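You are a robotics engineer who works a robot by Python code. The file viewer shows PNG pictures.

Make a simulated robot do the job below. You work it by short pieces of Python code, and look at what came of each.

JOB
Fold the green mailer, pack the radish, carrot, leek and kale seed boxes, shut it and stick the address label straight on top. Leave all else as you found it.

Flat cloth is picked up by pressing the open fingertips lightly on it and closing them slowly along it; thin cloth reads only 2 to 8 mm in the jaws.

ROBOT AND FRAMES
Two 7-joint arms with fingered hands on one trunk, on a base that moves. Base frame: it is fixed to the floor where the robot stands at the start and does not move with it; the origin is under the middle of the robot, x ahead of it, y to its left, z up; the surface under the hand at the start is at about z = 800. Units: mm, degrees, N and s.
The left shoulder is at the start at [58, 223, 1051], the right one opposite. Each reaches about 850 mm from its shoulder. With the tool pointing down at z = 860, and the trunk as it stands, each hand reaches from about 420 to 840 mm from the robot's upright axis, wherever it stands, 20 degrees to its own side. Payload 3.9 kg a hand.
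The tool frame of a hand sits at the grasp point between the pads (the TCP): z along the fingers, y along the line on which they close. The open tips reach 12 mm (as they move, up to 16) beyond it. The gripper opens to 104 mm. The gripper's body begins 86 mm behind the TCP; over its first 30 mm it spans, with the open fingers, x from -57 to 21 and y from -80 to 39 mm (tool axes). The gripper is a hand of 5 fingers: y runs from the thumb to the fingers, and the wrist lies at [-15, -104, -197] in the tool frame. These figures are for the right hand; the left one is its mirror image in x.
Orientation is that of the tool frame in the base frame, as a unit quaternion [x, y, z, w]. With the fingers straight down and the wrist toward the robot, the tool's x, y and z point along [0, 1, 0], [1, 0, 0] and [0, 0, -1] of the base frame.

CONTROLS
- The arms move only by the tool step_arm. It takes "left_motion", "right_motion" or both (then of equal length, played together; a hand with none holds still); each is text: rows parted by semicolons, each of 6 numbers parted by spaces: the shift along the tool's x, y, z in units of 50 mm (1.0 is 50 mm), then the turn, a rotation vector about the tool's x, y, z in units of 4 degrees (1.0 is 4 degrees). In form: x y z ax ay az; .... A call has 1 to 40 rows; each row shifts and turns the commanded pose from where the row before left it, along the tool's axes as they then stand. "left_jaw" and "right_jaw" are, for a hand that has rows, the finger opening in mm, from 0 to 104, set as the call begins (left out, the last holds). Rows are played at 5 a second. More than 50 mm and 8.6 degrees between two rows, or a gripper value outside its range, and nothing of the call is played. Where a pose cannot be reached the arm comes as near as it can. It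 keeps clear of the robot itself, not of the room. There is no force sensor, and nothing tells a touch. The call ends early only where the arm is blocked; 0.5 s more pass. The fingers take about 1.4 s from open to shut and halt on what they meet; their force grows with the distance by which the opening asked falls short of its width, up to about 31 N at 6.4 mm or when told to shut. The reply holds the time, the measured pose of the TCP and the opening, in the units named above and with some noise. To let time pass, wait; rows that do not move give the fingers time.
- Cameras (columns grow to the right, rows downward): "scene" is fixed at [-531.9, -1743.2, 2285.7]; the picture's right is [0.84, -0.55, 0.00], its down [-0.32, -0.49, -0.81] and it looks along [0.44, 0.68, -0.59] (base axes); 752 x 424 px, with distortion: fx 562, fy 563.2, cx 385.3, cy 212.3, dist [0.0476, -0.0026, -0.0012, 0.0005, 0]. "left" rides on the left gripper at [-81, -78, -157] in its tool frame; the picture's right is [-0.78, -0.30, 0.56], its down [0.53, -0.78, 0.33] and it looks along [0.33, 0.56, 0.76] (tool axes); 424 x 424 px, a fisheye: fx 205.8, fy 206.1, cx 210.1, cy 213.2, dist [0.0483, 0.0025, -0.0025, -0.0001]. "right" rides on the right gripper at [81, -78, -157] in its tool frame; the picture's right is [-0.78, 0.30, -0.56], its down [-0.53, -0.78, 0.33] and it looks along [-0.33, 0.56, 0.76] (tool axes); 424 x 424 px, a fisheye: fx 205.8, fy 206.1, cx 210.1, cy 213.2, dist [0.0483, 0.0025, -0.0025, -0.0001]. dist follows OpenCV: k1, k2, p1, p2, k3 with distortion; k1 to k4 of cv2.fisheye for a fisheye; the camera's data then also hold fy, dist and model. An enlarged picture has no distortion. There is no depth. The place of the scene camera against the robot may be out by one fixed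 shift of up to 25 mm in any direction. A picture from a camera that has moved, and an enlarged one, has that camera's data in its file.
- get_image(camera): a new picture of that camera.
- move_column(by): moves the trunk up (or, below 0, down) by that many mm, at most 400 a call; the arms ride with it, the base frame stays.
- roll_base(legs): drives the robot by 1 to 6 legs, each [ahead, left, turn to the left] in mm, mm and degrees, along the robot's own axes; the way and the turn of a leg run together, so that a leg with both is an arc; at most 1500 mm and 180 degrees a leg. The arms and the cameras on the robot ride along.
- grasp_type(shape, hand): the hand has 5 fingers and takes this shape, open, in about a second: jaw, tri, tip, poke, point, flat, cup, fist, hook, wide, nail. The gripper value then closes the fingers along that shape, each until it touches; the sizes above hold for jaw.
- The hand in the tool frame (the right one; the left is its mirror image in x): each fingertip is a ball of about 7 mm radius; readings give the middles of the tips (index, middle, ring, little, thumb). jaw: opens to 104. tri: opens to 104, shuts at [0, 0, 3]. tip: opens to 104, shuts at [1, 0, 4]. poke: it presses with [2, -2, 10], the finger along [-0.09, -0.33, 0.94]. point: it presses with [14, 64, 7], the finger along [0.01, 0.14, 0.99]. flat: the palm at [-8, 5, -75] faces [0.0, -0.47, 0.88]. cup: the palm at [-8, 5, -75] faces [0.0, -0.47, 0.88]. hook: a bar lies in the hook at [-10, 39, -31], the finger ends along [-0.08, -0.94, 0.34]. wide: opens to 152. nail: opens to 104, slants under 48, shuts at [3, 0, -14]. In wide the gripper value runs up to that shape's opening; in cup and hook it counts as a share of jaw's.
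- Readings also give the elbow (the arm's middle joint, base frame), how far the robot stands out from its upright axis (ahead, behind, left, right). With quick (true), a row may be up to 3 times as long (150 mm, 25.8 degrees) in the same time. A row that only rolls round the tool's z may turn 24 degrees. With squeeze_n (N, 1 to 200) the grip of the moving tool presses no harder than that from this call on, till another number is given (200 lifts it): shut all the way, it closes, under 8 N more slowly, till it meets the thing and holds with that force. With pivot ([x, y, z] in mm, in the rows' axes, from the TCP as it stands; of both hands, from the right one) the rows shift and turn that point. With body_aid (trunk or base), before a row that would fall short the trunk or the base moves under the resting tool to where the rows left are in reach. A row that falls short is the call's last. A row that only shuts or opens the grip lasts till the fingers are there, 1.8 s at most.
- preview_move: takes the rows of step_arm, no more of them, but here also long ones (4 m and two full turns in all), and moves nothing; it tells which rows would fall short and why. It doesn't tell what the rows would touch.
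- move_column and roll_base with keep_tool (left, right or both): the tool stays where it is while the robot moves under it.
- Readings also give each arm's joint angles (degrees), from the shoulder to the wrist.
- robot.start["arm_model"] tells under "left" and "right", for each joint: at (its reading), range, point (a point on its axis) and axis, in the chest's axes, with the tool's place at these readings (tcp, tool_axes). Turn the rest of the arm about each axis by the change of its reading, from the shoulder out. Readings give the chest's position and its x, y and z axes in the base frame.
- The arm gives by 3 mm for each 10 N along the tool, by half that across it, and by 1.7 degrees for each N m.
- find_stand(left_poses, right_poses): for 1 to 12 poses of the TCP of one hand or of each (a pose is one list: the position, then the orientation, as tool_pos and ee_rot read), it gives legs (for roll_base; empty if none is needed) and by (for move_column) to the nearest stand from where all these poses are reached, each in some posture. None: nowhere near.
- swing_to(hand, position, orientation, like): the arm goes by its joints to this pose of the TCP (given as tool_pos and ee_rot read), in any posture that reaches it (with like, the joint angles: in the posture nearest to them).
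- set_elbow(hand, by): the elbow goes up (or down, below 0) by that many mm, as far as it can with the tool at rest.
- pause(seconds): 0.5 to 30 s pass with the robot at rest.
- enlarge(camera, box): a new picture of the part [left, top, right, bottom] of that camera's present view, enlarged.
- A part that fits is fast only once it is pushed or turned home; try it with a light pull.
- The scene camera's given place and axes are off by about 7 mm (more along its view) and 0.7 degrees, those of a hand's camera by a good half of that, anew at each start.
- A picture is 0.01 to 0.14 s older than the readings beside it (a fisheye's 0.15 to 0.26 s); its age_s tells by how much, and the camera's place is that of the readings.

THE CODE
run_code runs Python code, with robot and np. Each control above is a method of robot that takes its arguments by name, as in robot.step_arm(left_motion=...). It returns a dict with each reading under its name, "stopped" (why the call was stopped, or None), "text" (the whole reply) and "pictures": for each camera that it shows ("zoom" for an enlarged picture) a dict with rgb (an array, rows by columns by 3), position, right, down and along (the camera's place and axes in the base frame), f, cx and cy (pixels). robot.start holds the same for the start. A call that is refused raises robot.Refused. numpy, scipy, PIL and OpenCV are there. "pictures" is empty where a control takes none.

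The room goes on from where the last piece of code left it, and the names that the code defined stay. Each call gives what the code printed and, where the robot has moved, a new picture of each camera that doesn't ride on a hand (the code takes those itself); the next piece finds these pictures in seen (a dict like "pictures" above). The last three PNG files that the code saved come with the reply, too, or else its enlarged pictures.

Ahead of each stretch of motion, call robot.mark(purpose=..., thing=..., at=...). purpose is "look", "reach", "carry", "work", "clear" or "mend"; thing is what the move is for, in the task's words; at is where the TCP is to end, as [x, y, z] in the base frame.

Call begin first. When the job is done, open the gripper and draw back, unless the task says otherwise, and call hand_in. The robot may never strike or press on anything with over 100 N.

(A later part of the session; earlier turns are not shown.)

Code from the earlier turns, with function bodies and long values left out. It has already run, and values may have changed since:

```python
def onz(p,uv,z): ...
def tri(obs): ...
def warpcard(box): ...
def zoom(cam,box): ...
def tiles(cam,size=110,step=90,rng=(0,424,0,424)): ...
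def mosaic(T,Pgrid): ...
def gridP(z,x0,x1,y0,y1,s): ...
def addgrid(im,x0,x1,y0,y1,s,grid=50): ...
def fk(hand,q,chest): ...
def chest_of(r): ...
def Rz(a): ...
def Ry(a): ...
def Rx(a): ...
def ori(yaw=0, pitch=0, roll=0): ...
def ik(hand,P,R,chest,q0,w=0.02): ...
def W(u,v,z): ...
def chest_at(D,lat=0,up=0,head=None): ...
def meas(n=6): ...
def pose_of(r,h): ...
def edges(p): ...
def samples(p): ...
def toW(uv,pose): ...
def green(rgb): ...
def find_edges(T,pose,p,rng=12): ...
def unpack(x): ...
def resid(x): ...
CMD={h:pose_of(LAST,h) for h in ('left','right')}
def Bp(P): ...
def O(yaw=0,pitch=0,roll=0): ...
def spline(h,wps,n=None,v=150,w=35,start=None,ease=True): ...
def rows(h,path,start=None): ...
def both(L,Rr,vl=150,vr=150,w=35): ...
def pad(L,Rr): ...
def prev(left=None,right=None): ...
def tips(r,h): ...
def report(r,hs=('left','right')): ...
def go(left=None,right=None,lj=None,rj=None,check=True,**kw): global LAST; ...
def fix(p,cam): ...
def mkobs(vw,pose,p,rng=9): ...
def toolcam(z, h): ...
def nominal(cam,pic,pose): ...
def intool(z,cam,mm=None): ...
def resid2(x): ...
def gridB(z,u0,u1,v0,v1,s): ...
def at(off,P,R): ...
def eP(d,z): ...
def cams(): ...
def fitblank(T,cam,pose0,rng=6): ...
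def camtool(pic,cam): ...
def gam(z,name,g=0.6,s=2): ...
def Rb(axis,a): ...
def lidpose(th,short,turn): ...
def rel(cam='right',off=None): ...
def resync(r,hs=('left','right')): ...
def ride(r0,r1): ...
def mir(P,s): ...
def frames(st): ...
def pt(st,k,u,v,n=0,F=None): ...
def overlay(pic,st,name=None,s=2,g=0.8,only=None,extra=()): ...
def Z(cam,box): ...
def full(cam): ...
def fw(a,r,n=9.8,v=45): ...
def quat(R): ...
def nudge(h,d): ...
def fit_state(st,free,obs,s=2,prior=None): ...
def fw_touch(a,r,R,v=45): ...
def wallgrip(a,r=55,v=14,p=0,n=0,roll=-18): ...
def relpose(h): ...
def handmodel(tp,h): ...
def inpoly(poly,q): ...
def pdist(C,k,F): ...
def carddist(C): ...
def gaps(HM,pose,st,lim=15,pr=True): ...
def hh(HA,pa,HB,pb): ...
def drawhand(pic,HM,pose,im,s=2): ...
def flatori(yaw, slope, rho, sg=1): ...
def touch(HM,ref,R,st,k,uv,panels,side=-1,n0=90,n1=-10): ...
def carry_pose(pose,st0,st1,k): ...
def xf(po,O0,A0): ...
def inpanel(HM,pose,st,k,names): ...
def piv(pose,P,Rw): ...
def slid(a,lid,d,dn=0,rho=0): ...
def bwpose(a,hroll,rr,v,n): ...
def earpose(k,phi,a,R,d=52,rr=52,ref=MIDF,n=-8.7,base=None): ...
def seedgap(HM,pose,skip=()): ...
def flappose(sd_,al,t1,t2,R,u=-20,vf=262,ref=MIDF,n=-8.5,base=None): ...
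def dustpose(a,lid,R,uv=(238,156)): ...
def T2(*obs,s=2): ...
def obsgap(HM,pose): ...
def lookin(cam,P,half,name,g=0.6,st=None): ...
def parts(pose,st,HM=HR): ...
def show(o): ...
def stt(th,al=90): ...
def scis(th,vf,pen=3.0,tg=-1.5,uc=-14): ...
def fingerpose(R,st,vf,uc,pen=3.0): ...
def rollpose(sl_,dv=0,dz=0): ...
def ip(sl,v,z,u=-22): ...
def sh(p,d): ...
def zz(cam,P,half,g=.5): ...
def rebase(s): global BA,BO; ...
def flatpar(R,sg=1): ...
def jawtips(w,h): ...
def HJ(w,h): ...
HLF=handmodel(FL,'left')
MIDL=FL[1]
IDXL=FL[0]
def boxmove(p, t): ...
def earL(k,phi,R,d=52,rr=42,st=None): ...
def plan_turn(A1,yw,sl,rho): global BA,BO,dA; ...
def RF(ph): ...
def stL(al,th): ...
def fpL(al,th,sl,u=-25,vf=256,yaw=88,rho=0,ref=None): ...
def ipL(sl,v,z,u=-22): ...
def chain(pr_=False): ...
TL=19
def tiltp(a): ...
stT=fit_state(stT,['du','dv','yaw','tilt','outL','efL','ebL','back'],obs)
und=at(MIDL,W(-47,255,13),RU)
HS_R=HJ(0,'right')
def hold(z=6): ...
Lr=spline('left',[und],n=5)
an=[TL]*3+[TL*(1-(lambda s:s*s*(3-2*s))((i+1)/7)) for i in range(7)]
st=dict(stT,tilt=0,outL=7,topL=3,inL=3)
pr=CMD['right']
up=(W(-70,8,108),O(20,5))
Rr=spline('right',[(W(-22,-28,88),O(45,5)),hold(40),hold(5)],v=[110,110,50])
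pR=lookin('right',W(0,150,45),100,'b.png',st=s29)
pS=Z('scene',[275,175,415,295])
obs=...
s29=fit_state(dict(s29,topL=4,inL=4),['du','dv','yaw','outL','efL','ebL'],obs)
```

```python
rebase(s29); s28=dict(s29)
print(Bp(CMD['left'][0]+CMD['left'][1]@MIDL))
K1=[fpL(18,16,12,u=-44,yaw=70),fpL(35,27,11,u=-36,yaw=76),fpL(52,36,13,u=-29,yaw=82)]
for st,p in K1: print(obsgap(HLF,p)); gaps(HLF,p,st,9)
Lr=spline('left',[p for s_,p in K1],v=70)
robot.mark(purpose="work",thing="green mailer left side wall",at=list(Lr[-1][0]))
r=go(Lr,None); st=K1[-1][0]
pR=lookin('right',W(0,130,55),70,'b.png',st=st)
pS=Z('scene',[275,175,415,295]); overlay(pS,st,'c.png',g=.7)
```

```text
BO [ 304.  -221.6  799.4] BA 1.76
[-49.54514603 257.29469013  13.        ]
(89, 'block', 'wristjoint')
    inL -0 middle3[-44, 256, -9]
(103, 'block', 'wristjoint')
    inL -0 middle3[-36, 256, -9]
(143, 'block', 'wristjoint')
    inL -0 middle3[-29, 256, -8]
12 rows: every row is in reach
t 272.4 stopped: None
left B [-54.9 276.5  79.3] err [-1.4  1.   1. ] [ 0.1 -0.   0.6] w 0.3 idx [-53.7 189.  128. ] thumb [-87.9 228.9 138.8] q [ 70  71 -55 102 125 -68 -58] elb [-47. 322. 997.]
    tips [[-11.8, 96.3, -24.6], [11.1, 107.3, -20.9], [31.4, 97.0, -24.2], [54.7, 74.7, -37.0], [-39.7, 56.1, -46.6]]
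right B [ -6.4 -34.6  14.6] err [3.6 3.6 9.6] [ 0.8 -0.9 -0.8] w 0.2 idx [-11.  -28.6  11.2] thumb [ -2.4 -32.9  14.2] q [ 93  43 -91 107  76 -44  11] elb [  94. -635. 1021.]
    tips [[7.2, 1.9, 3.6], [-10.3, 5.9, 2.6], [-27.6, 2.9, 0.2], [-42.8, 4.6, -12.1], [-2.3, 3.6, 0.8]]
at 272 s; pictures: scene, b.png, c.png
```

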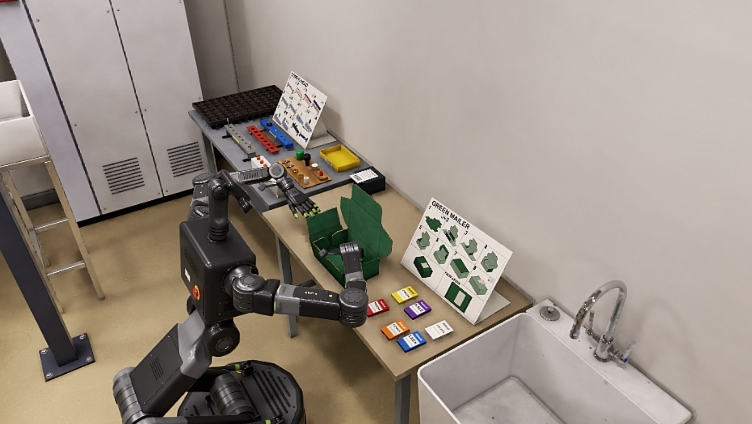

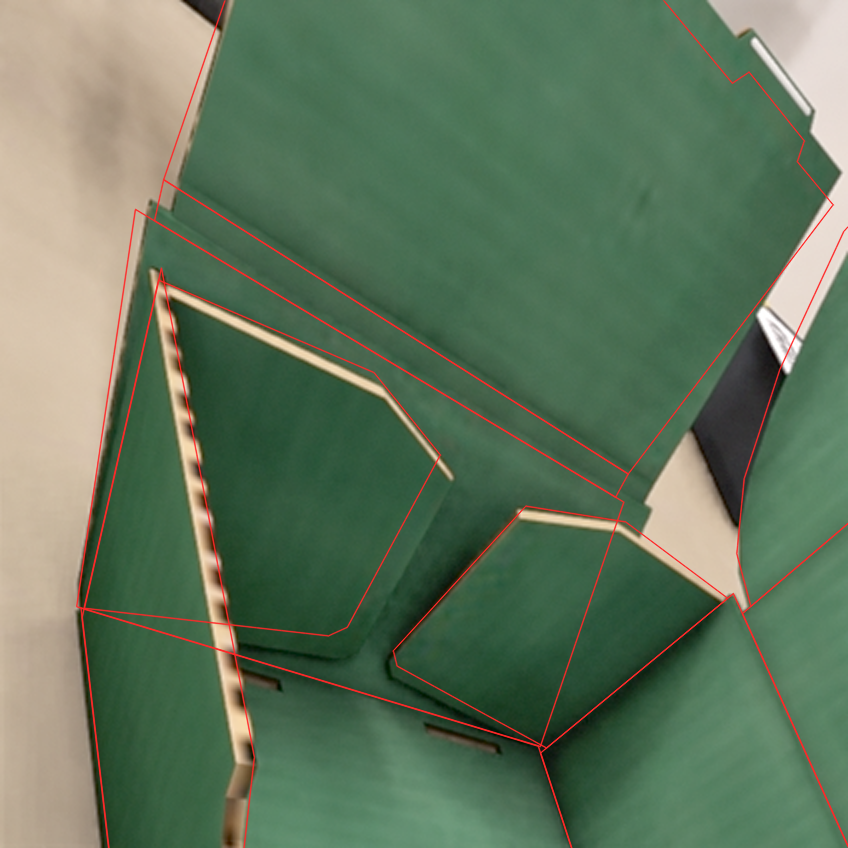

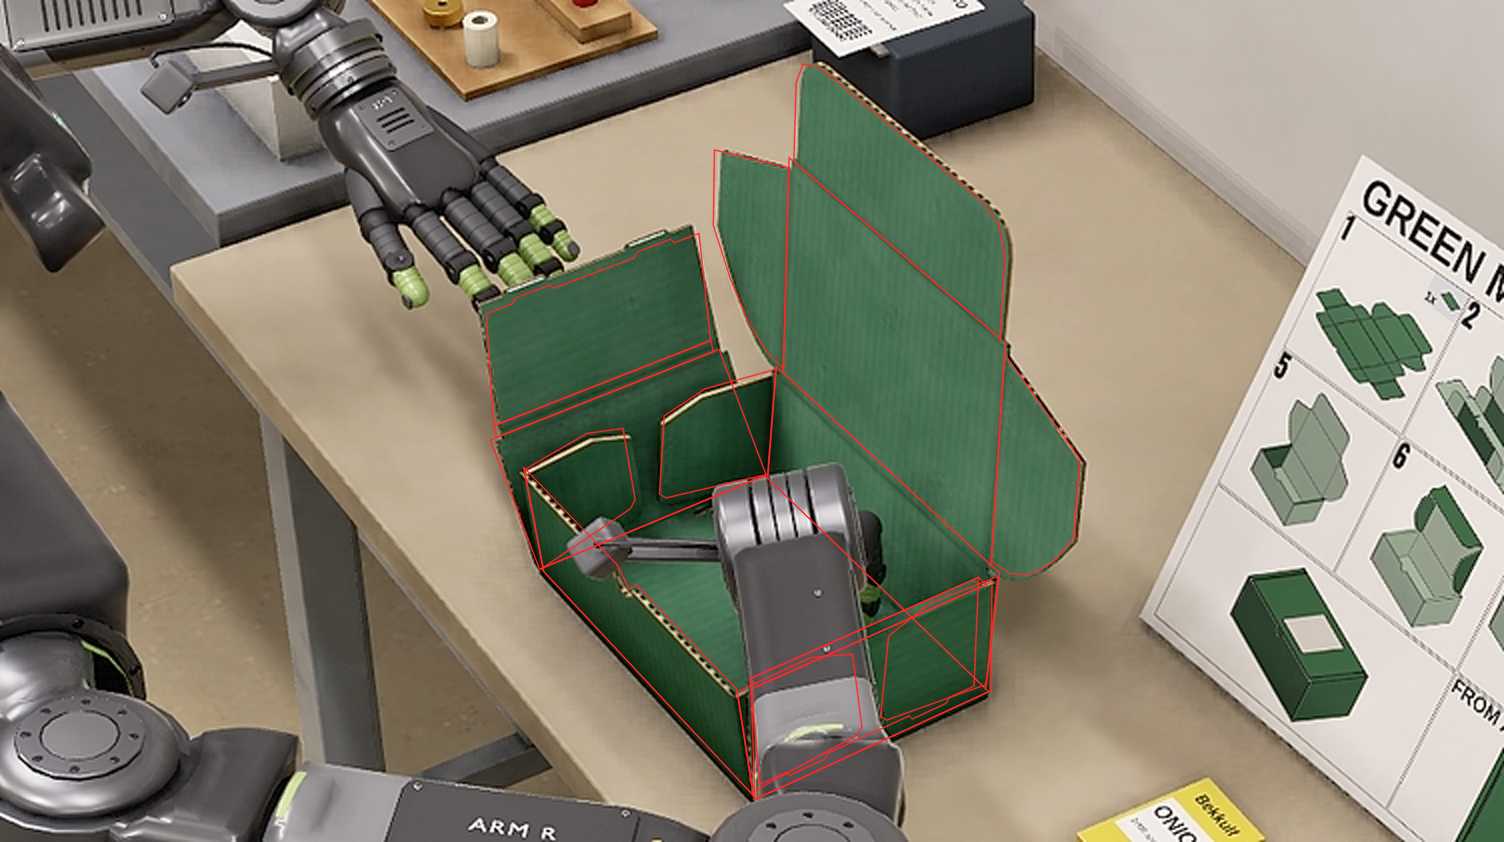

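```python
K2=[fpL(72,36,18,u=-25,yaw=86),fpL(88,43,26,u=-22),fpL(90,70,38,u=-20),fpL(90,95,50,u=-18),fpL(90,115,61,u=-16),fpL(90,130,68,u=-15)]
for st,p in K2: print(hh(HS_R,pose_of(r,'right'),HLF,p)); gaps(HLF,p,st,12)
Lr=spline('left',[p for s_,p in K2],v=70,w=30)
robot.mark(purpose="work",thing="green mailer left inner wall",at=list(Lr[-1][0]))
r=go(Lr,None); st=K2[-1][0]
pR=lookin('right',W(0,100,55),70,'b.png',st=st)
pS=Z('scene',[275,175,415,295]); overlay(pS,st,'c.png',g=.7)
```

```text
(138, 'index1', 'middle3')
    inL -0 middle3[-25, 256, -9]
(96, 'palm', 'middle3')
    inL -0 middle3[-22, 256, -8]
(70, 'index1', 'middle3')
    inL -0 middle3[-20, 256, -8]
(58, 'index1', 'middle3')
    inL -0 middle3[-18, 256, -8]
(60, 'index1', 'middle3')
    inL -0 middle3[-16, 256, -8]
(65, 'index1', 'middle3')
    inL -0 middle3[-15, 256, -8]
16 rows: every row is in reach
t 276.1 stopped: None
left B [-30.1 157.5 118.5] err [-0.9 -1.9  2.9] [-0.5 -0.1  0.2] w 0.3 idx [-38.3  67.1  76.4] thumb [-67.   83.  118.8] q [ 105   27  -82   91   94 -102  -22] elb [ 137.  154. 1084.]
    tips [[-11.8, 96.3, -24.6], [10.0, 108.0, -21.6], [31.4, 97.0, -24.2], [54.7, 74.7, -37.0], [-39.7, 56.1, -46.6]]
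right B [ -6.5 -35.   14.6] err [3.5 3.2 9.6] [ 1.  -0.8 -0.5] w 0.2 idx [-11.1 -29.   11.2] thumb [ -2.5 -33.2  14.2] q [ 93  42 -91 107  76 -43  11] elb [  98. -633. 1020.]
    tips [[7.2, 1.9, 3.6], [-10.3, 5.9, 2.6], [-27.6, 2.9, 0.2], [-42.8, 4.6, -12.1], [-2.3, 3.6, 0.8]]
at 276 s; pictures: scene, b.png, c.png
```

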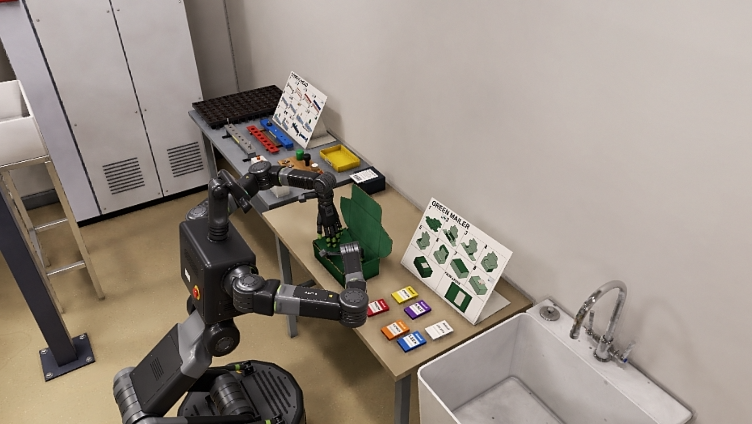

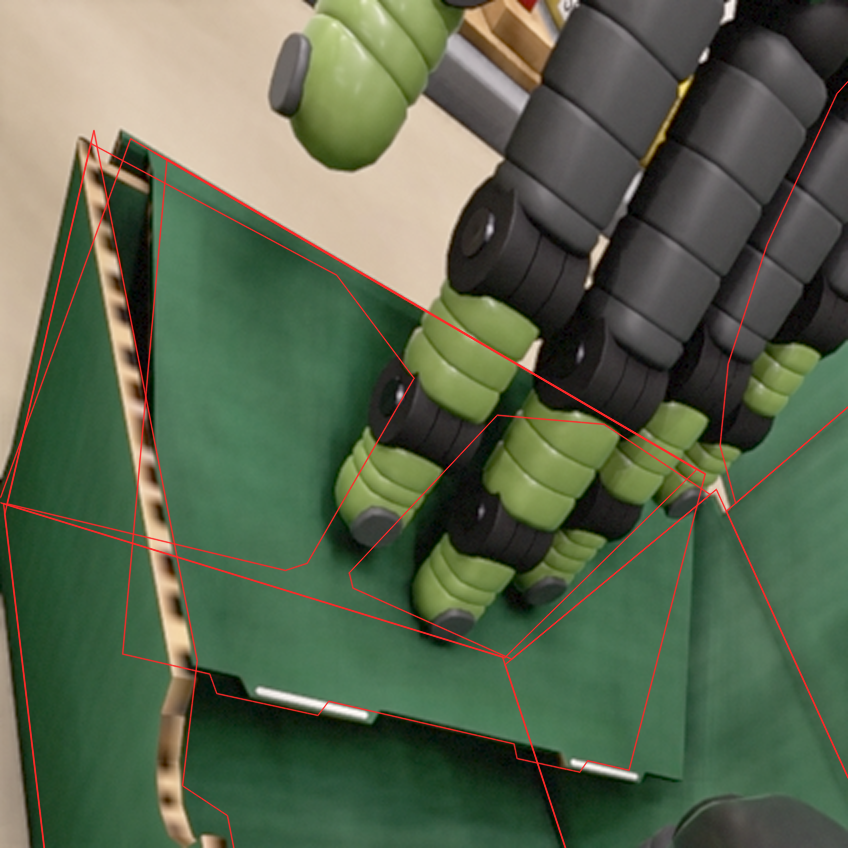

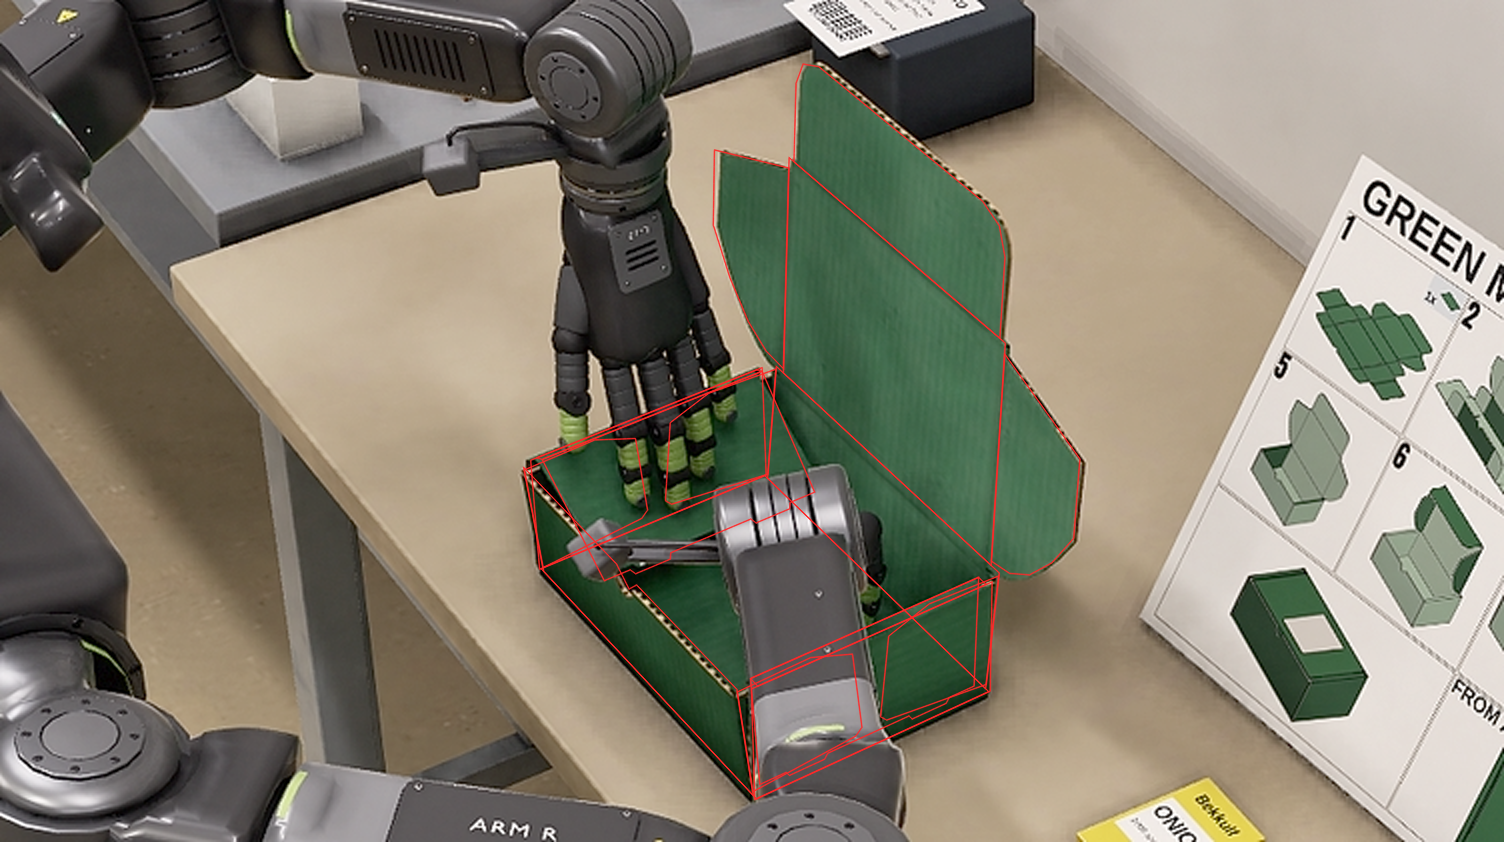

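```python
K3=[fpL(90,th,sl,u=u,vf=vf,yaw=90,rho=rho,ref=IDXL) for th,sl,rho,vf,u in ((135,68,-30,249,-35),(139,68,-60,247,-31),(143,69,-90,246,-27),(155,88,-90,247,-25),(163,104,-90,249,-24))]
for st,p in K3: print(Bp(p[0]+p[1]@IDXL).round(),hh(HS_R,pose_of(r,'right'),HLF,p)); gaps(HLF,p,st,12)
Lr=spline('left',[p for s_,p in K3],v=70,w=32)
robot.mark(purpose="work",thing="green mailer left inner wall",at=list(Lr[-1][0]))
r=go(Lr,None); st=K3[-1][0]
pR=lookin('right',W(0,100,45),65,'b.png',st=st)
pL=lookin('left',W(0,110,45),85,'a.png',st=st)
```

```text
[-35.  76.  62.] (50, 'index1', 'ring3')
    topL 8 thumb3[-63, 222, -9], inL -0 index3[-35, 249, -9]
[-31.  78.  62.] (29, 'index1', 'little3')
    efL 3 thumb3[-167, 150, 1], outL 2 thumb3[-51, 211, 4], topL -0 thumb3[-51, 207, -10], inL -0 thumb3[-51, 198, -4]
[-27.  82.  59.] (27, 'palm', 'little3')
    efL 3 thumb3[-161, 167, -9], outL -1 thumb3[-33, 207, -6], topL -1 thumb3[-33, 197, -9], inL -0 index3[-27, 246, -9]
[-25.  87.  52.] (20, 'index1', 'little3')
    efL 5 thumb3[-165, 169, -2], outL 2 thumb3[-31, 212, 1], topL 2 thumb3[-31, 203, -11], inL -0 index3[-25, 247, -8]
[-24.  91.  46.] (21, 'index1', 'little3')
    efL 8 thumb3[-167, 171, 7], outL 7 thumb3[-30, 213, 10], topL 3 thumb3[-30, 212, -12], inL -0 index3[-24, 249, -9]
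24 rows: every row is in reach
t 281.5 stopped: None
left B [ 35.2  60.7 114.3] err [-0.2 -0.9  2.1] [-0.  -0.1  0.5] w 0.3 idx [-31.5  88.8  46.3] thumb [-32.7 105.2  97. ] q [110  13 -95  98  73 -98 -98] elb [ 160.   75. 1106.]
    tips [[-11.5, 95.6, -24.5], [10.9, 105.8, -18.7], [31.4, 97.0, -24.2], [54.7, 74.7, -37.0], [-39.7, 56.1, -46.6]]
right B [ -6.5 -35.   14.6] err [3.5 3.2 9.6] [ 1.2 -1.  -0.5] w 0.2 idx [-11.1 -29.   11.2] thumb [ -3.  -32.7  15.2] q [ 93  43 -91 107  76 -44  11] elb [  94. -636. 1024.]
    tips [[7.2, 1.9, 3.6], [-10.3, 5.9, 2.6], [-27.6, 2.9, 0.2], [-42.8, 4.6, -12.1], [-1.6, 3.9, -0.2]]
at 281 s; pictures: scene, b.png, a.png
```

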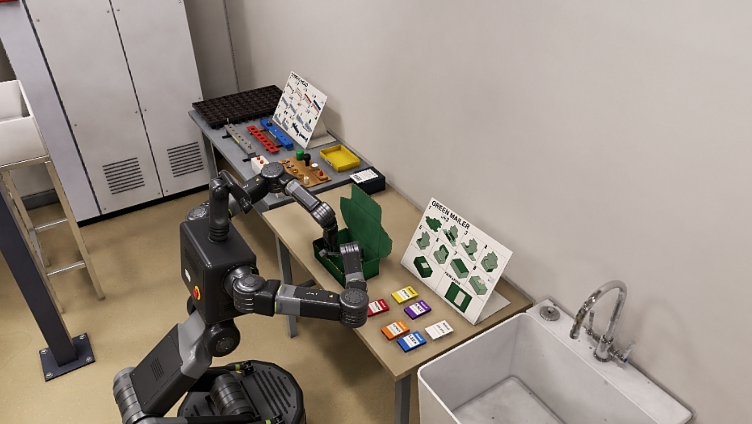

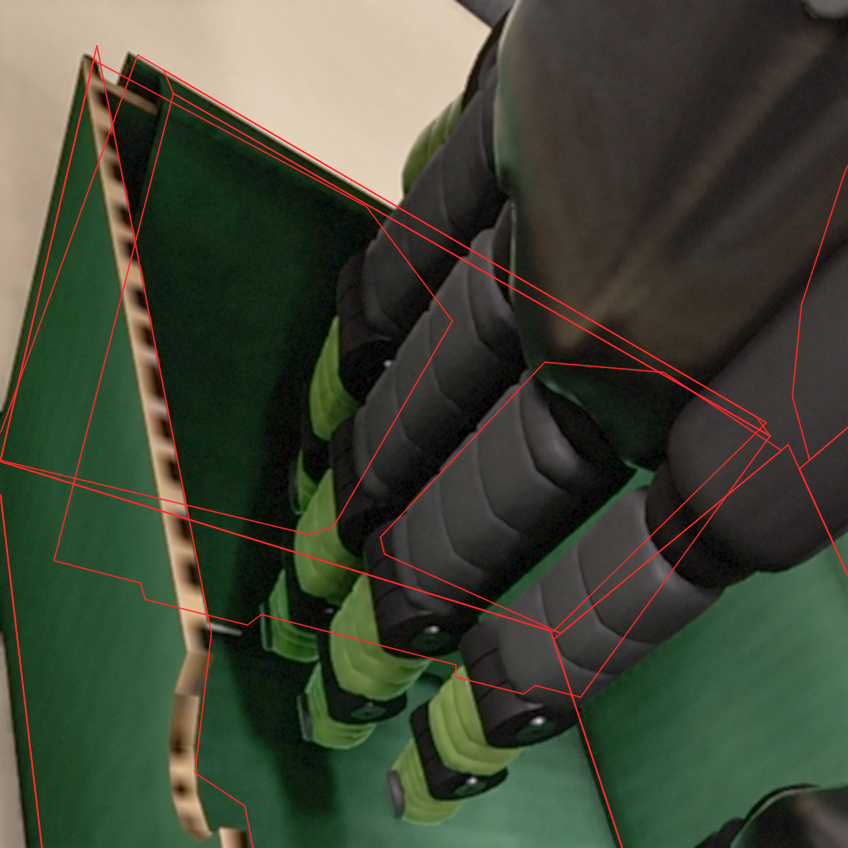

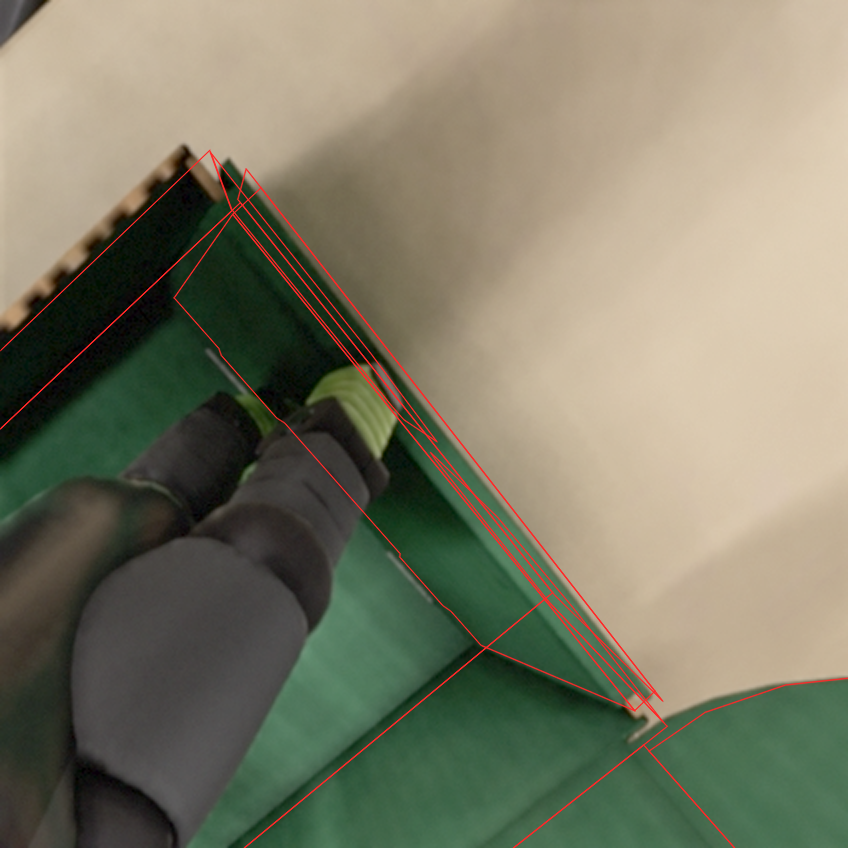

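```python
Lr=spline('left',[ipL(109,94,46,-24),ipL(113,100,50,-24),ipL(113,105,53.5,-24),ipL(113,109,56,-24)],v=12,w=14); Lr+=[Lr[-1]]
pr=CMD['right']; Rr=[sh(pr,[0,0,-2]),sh(pr,[0,0,-4]),sh(pr,[0,0,-5.5])]
robot.mark(purpose="work",thing="green mailer left inner wall",at=list(Lr[-1][0]))
r=go(Lr,Rr); st=stL(90,178)
pR=lookin('right',W(0,100,45),65,'b.png')
pL=lookin('left',W(0,110,45),85,'a.png',st=st)
p1=lookin('left',W(40,108,3),25,'c.png')
```

```text
11 rows: every row is in reach
t 284.2 stopped: None
left B [ 34.   65.4 117.1] err [-1.4 -4.3  0.6] [-1.5 -0.5  1.7] w 95.9 idx [-32.   97.1  50.8] thumb [-34.8 110.4 105.5] q [ 112   10  -98   95   74 -102  -99] elb [ 163.   55. 1116.]
    tips [[-7.2, 95.8, -23.1], [10.9, 105.8, -18.7], [31.4, 97.0, -24.2], [54.7, 74.7, -37.0], [-39.7, 56.1, -46.6]]
right B [ -6.2 -32.9  14.1] err [ 3.8  5.3 14.6] [ 1.7 -0.9 -0.5] w 0.2 idx [-10.3 -26.1  10.5] thumb [ -2.7 -30.6  14.8] q [ 93  42 -91 107  76 -43  11] elb [  97. -635. 1021.]
    tips [[7.2, 2.8, 4.0], [-10.3, 5.9, 2.6], [-27.6, 2.9, 0.2], [-42.8, 4.6, -12.1], [-1.6, 3.9, -0.2]]
at 284 s; pictures: scene, b.png, a.png, c.png
```

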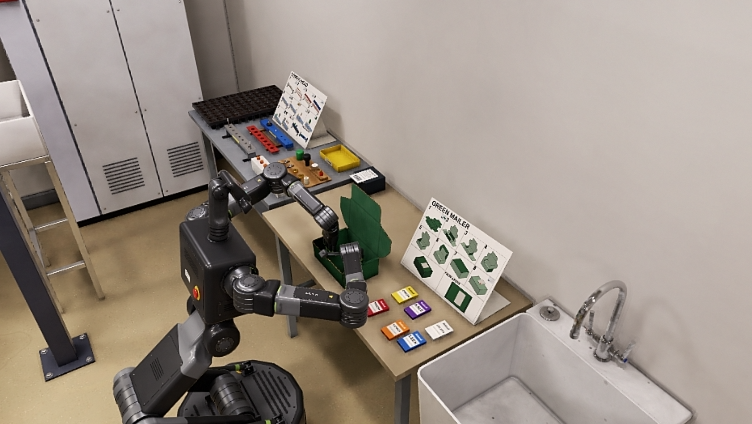

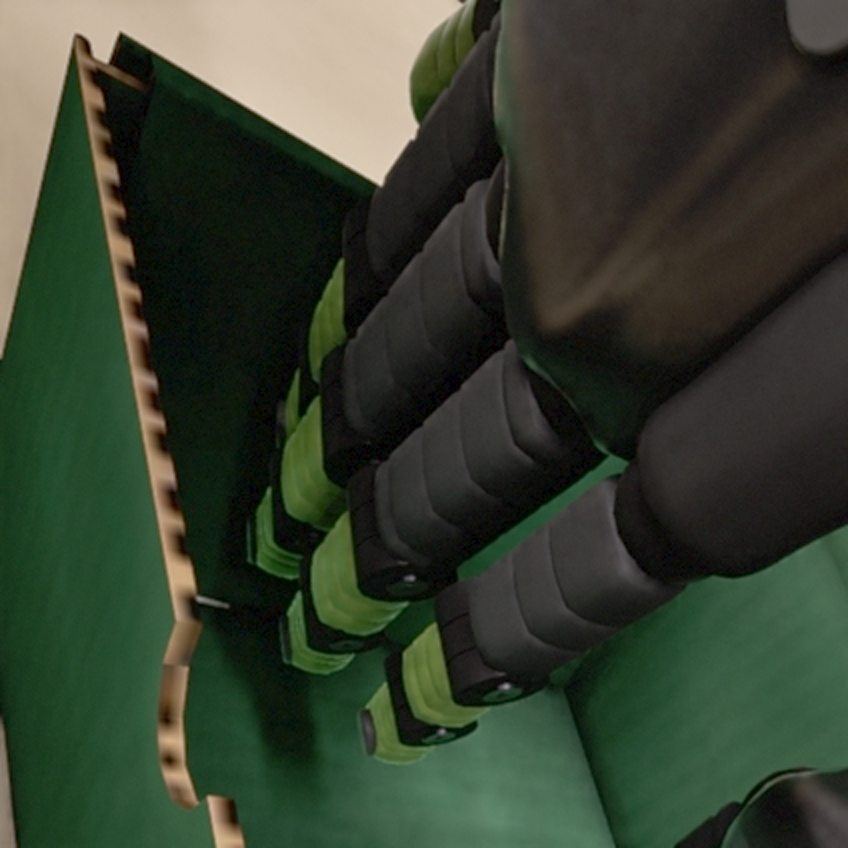

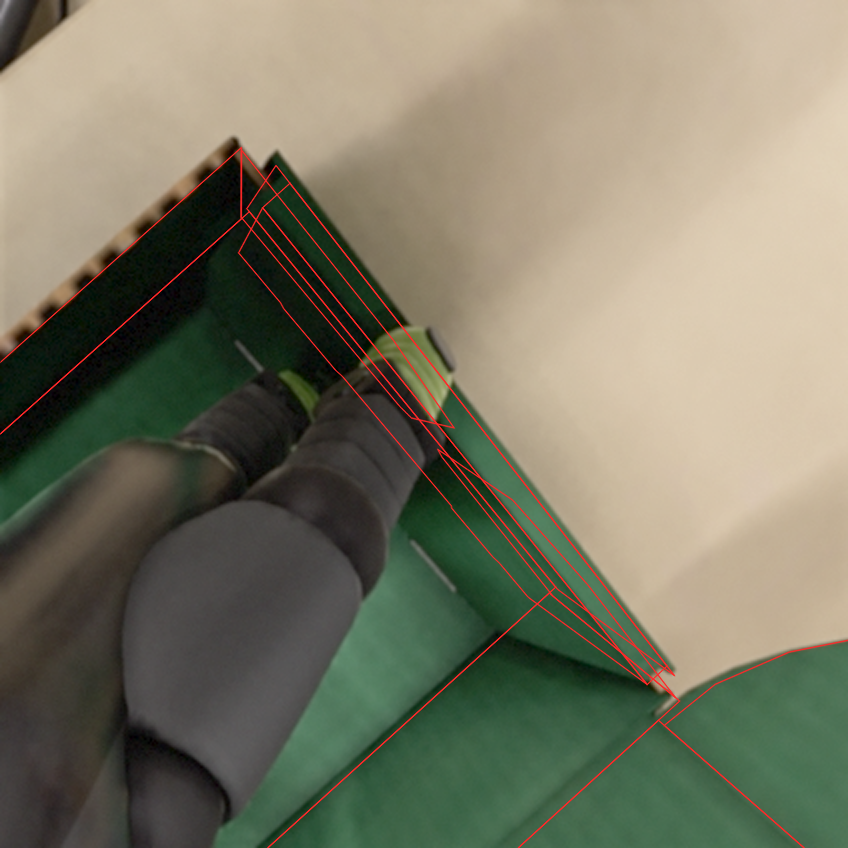

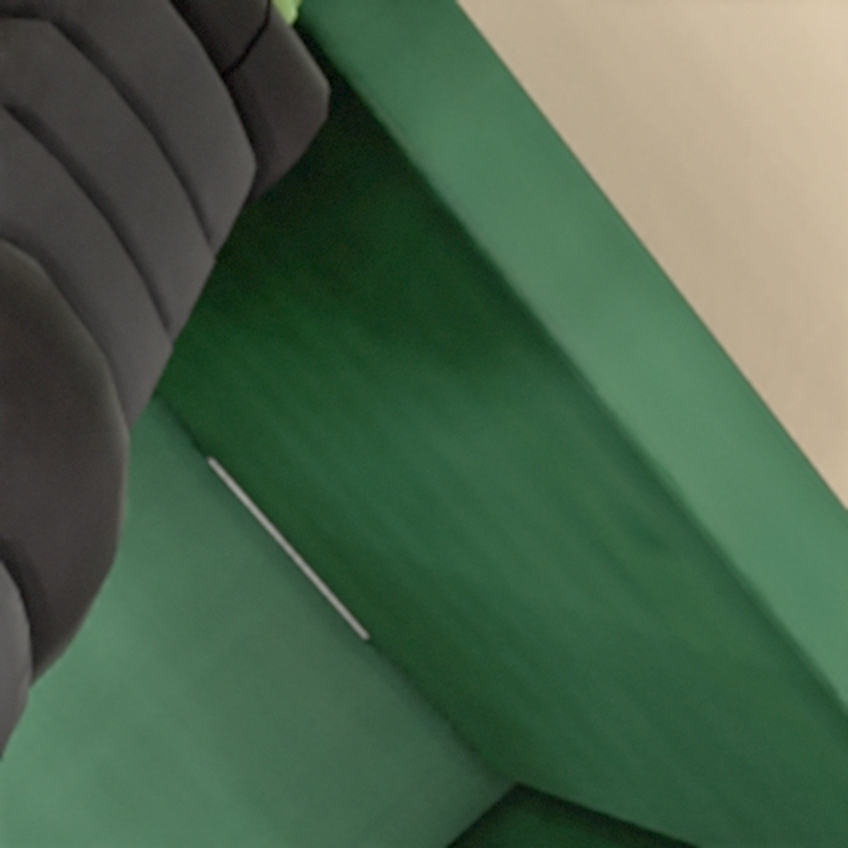

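```python
Lr=spline('left',[ipL(116,112,59,-24),ipL(118,117,62,-24)],v=7,w=6); Lr+=[Lr[-1]]*2
r=go(Lr,None)
pR=lookin('right',W(0,100,45),65,'b.png')
pL=lookin('left',W(0,110,45),85,'a.png',st=st)
p1=lookin('left',W(40,108,3),25,'c.png')
```

```text
8 rows: every row is in reach
t 286.6 stopped: None
left B [ 35.9  65.9 120.8] err [ 0.5 -6.6  1.9] [-1.6 -0.6  1.8] w 95.9 idx [-33.9 106.4  63.1] thumb [-33.  111.6 113.1] q [ 115    6 -103   92   77 -102 -100] elb [ 154.   38. 1133.]
    tips [[-12.9, 94.3, -27.9], [10.9, 105.8, -18.7], [31.4, 97.0, -24.2], [54.7, 74.7, -37.0], [-39.7, 56.1, -46.6]]
right B [ -7.7 -32.6  15.4] err [ 2.3  5.6 15.9] [ 2.  -0.9 -0.1] w 0.2 idx [-11.9 -24.2  11.6] thumb [ -4.9 -30.   16.2] q [ 92  42 -91 107  76 -42  11] elb [  94. -633. 1021.]
    tips [[8.1, 4.1, 4.4], [-10.3, 5.9, 2.6], [-27.6, 2.9, 0.2], [-42.8, 4.6, -12.1], [-0.9, 3.8, -0.3]]
at 287 s; pictures: scene, b.png, a.png, c.png
```

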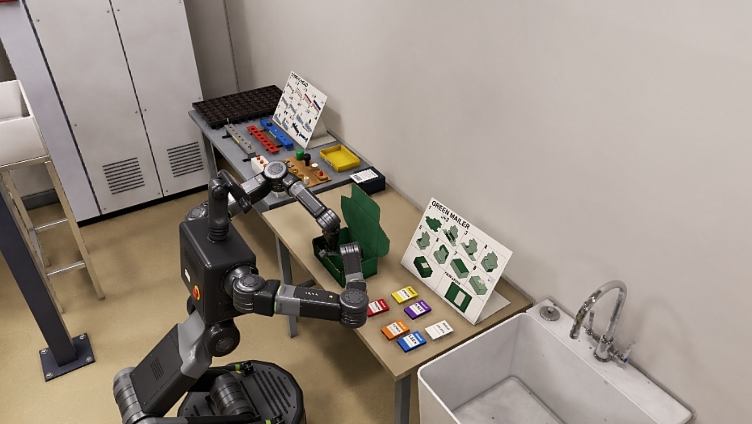

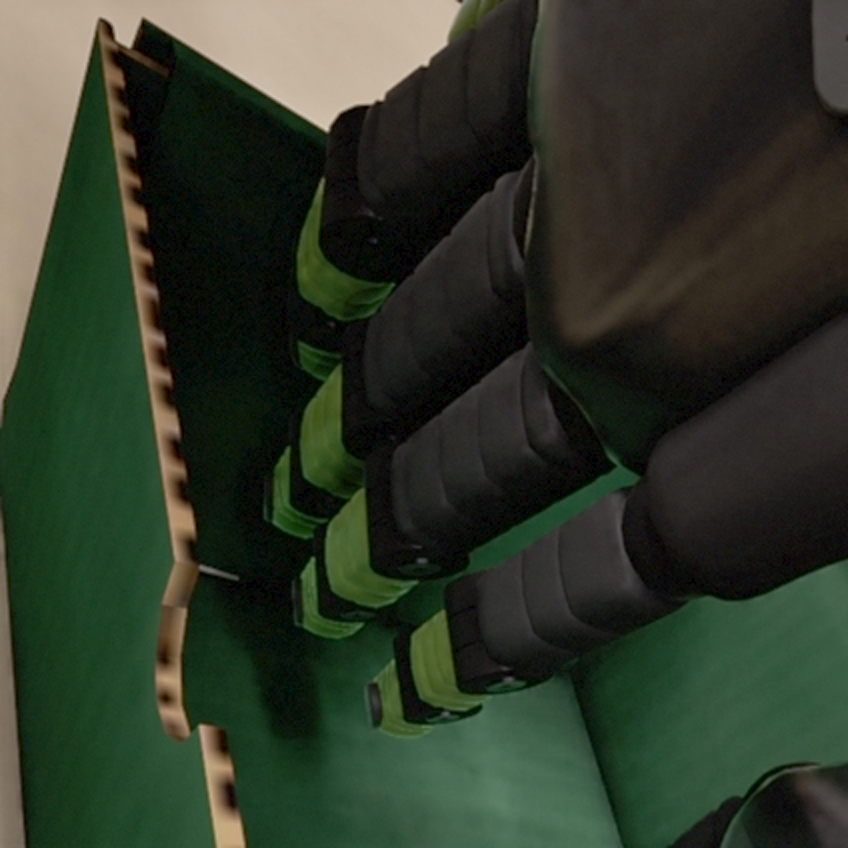

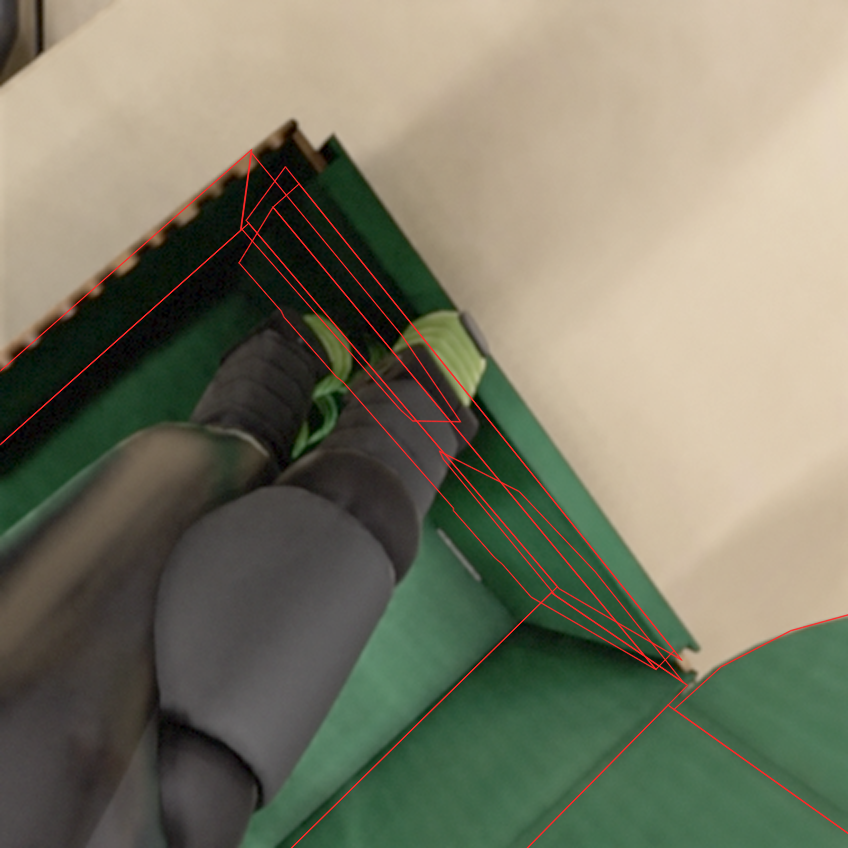

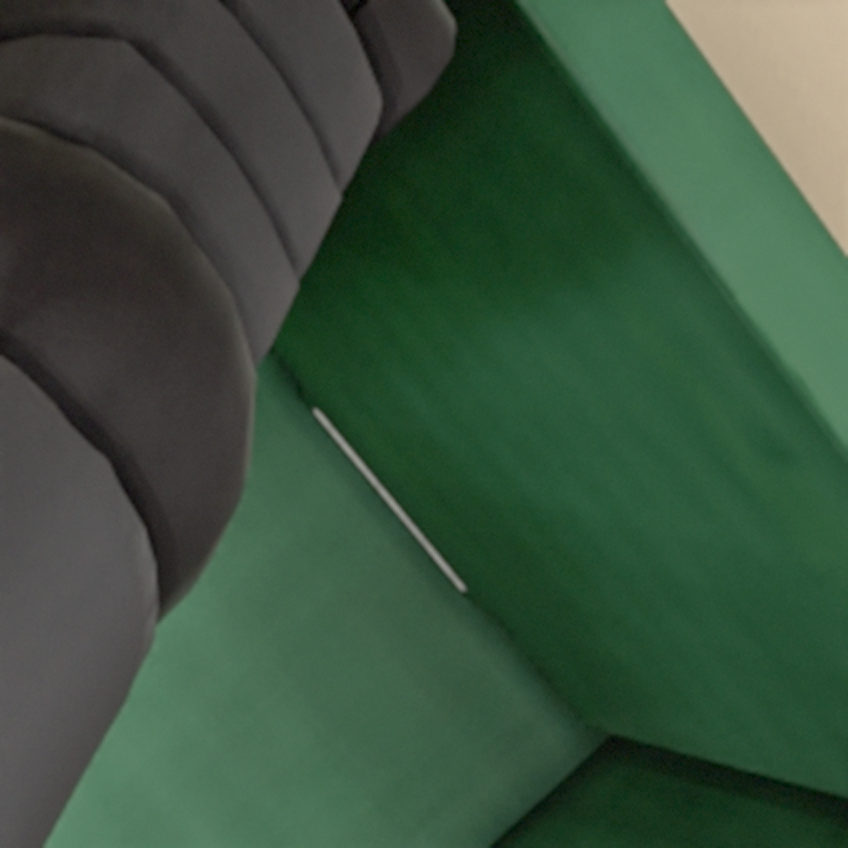

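```python
def obsL(pL,pR,a):
    names=[('L','outL',(-78,199.7),0),('L','front',(-158,115.6),0),('L','outL',(78,199.7),0),('L','inL',(71,285.2),-1.3),('L','inL',(29,287.5),-1.3),('L','inL',(52,287.5),-1.3),('R','outL',(-78,199.7),0),('R','front',(-158,115.6),0),('R','front',(-158,11),0),('R','front',(-158,-11),0),('R','inL',(-29,287.5),-1.3)]
    return [(pL if c=='L' else pR,k,uv,px,n) for (c,k,uv,n),px in zip(names,a) if px]
s30=fit_state(stL(90,166),['du','dv','yaw','front','outL','topL','inL','roll'],obsL(pL,pR,[(334,136),(294,123),(698,648),(523,622),(440,531),(479,580),(144,20),(105,22),(184,565),(211,727),(237,578)]))
overlay(pL,s30,'a.png',g=.5); overlay(pR,s30,'b.png',g=.5)
pS=Z('scene',[275,175,415,295]); overlay(pS,s30,'c.png',g=.7)
```

```text
{'du': -1.9, 'dv': 7.1, 'yaw': -1.9, 'front': 85.0, 'outL': 88.5, 'topL': 86.3, 'inL': 82.1, 'roll': 0.2} res [ 0.   0.7  0.2  1.1  1.   0.3 -2.  -0.7  0.5  0.5  1.   0.4 -1.   0.2
 -0.6 -0.6  0.1 -0.1 -0.1  0.  -0.1 -0.5]
at 287 s; pictures: a.png, b.png, c.png
```

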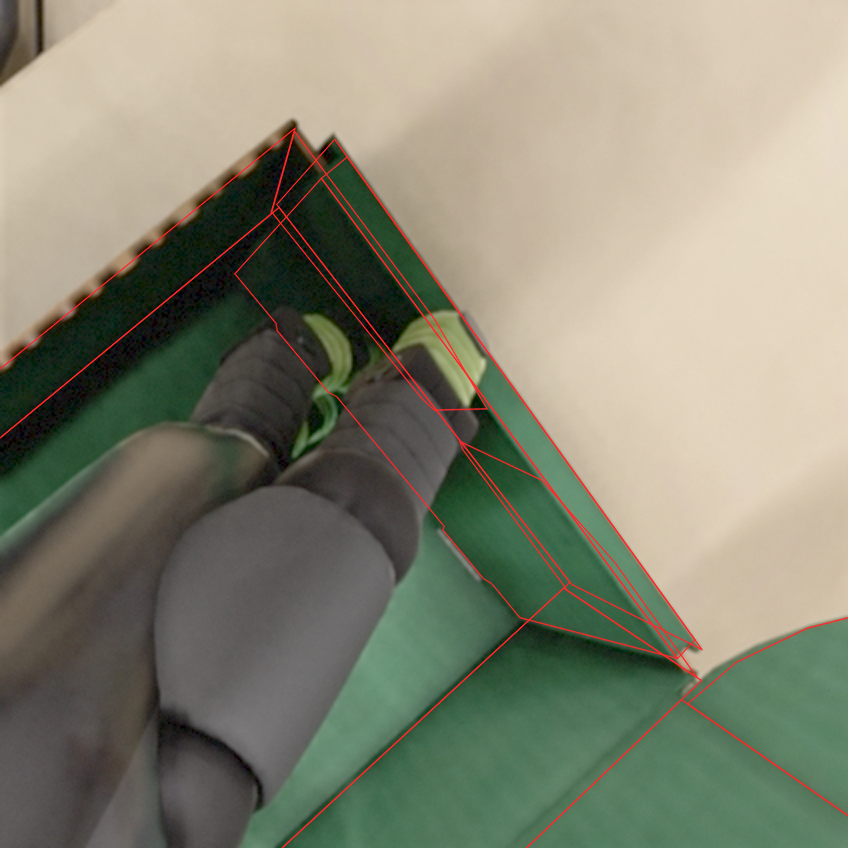

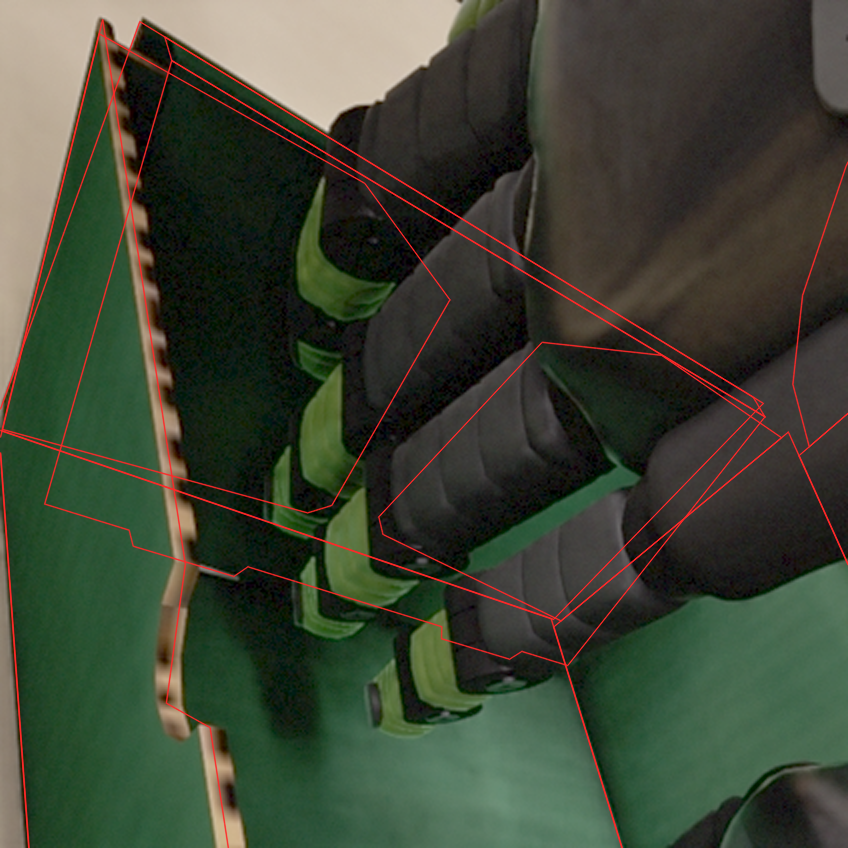

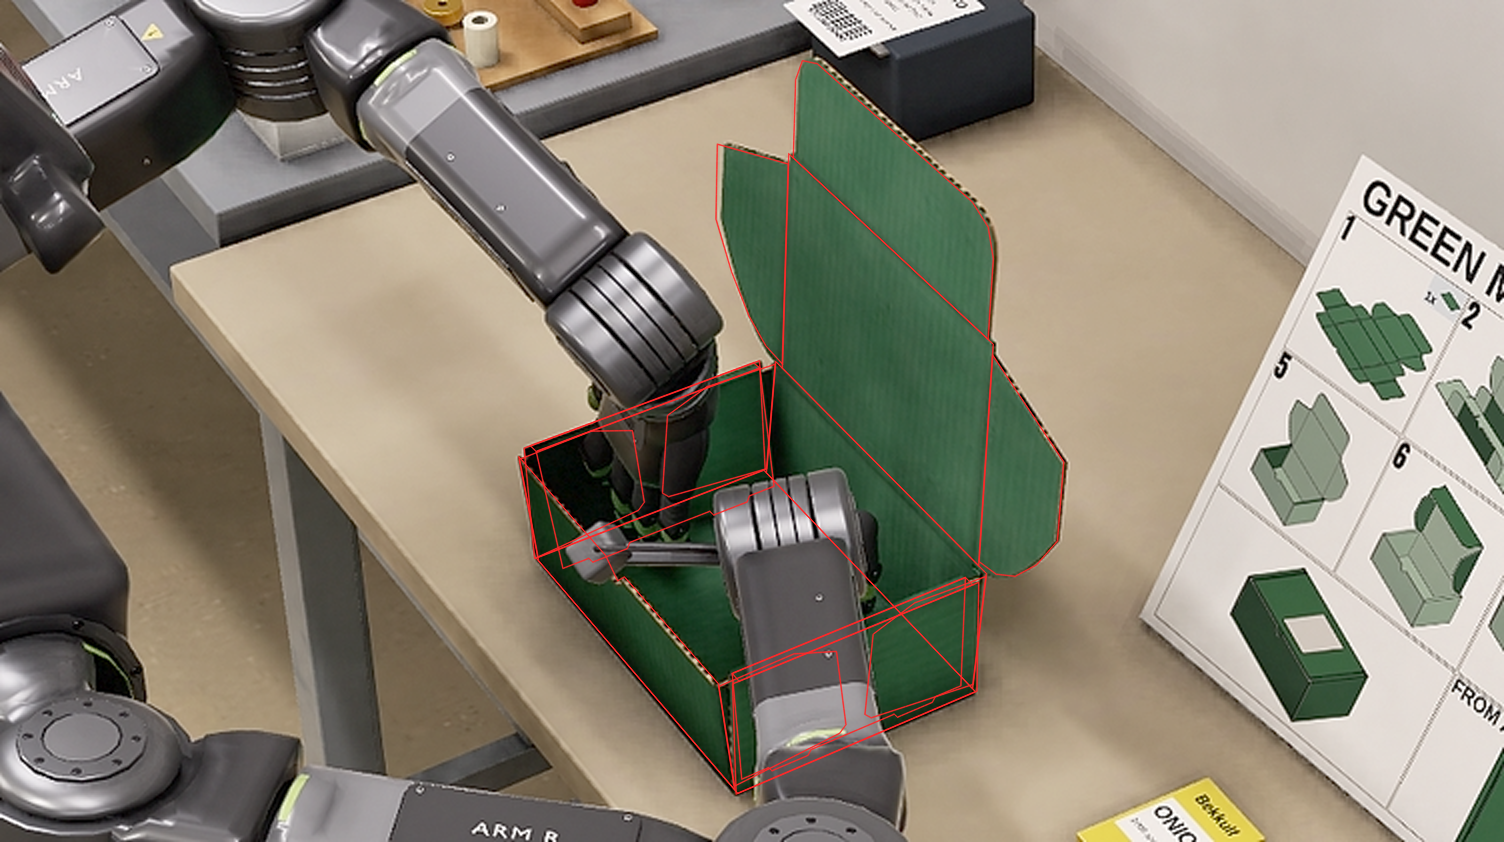

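```python
rebase(s30); s28=dict(s30)
print(Bp(CMD['left'][0]+CMD['left'][1]@IDXL))
wps=[ipL(119,101.5,60,-23),ipL(121,96,46,-20),ipL(122,94,36,-18),ipL(122,103,37,-18),ipL(122,107,41,-18),ipL(122,111,46,-18)]
for p in wps: print(hh(HS_R,pose_of(r,'right'),HLF,p)); gaps(HLF,p,s30,6)
Lr=spline('left',wps,v=[18,25,25,12,7,7],w=10); Lr+=[Lr[-1]]*2
robot.mark(purpose="work",thing="green mailer left inner wall",at=list(Lr[-1][0]))
r=go(Lr,None)
pR=lookin('right',W(0,100,45),65,'b.png')
pL=lookin('left',W(0,110,45),85,'a.png',st=s30)
p1=lookin('left',W(40,108,3),25,'c.png')
```

```text
BO [ 301.9 -214.5  799.4] BA -0.18
[-25.82451189 109.04744427  62.        ]
(23, 'wristjoint', 'wristjoint')
    efL 5 index3[-130, 174, 14], inL -2 index3[-23, 233, -6]
(2, 'wristjoint', 'wristjoint')
    inL -0 index3[-20, 248, -9]
(-9, 'wristjoint', 'wristjoint')
    base -0 ring3[-17, 57, 9], inL -0 index3[-18, 258, -8], table 3 ring3
(0, 'wristjoint', 'wristjoint')
    base 1 ring3[-17, 66, 10], efL 4 index3[-107, 177, 13], topL 1 thumb3[-24, 217, -5], inL -8 index3[-18, 255, 0], table 4 ring3
(5, 'wristjoint', 'wristjoint')
    base 5 ring3[-17, 70, 14], efL -0 index3[-111, 178, 9], outL 4 index3[-18, 157, 13], topL 2 thumb3[-24, 213, -10], inL -7 index3[-21, 245, -2]
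(10, 'wristjoint', 'wristjoint')
    efL -4 index3[-116, 178, 5], outL 0 index3[-18, 163, 9], topL 6 thumb3[-24, 210, -15], inL -8 index3[-21, 239, 1]
28 rows: every row is in reach
t 292.7 stopped: None
left B [ 40.3  57.4 100.4] err [-1.1 -5.2  0.8] [-1.5 -0.2  1.7] w 95.9 idx [-26.  103.8  44.4] thumb [-28.6 103.6  96.7] q [ 113    4 -106   90   75 -102 -102] elb [ 162.   22. 1120.]
    tips [[-13.2, 94.7, -23.2], [10.9, 105.8, -18.7], [31.4, 97.0, -24.2], [54.7, 74.7, -37.0], [-39.7, 56.1, -46.6]]
right B [ -2.9 -40.4  15.9] err [ 3.7  5.2 16.4] [ 2.  -1.  -0.3] w 0.2 idx [ -7.3 -32.2  12.1] thumb [ -0.  -36.3  17.5] q [ 92  42 -91 107  76 -42  10] elb [  94. -633. 1021.]
    tips [[8.1, 4.1, 4.4], [-9.8, 5.7, 3.7], [-27.6, 2.9, 0.2], [-42.8, 4.6, -12.1], [-0.2, 5.2, -1.0]]
at 293 s; pictures: scene, b.png, a.png, c.png
```

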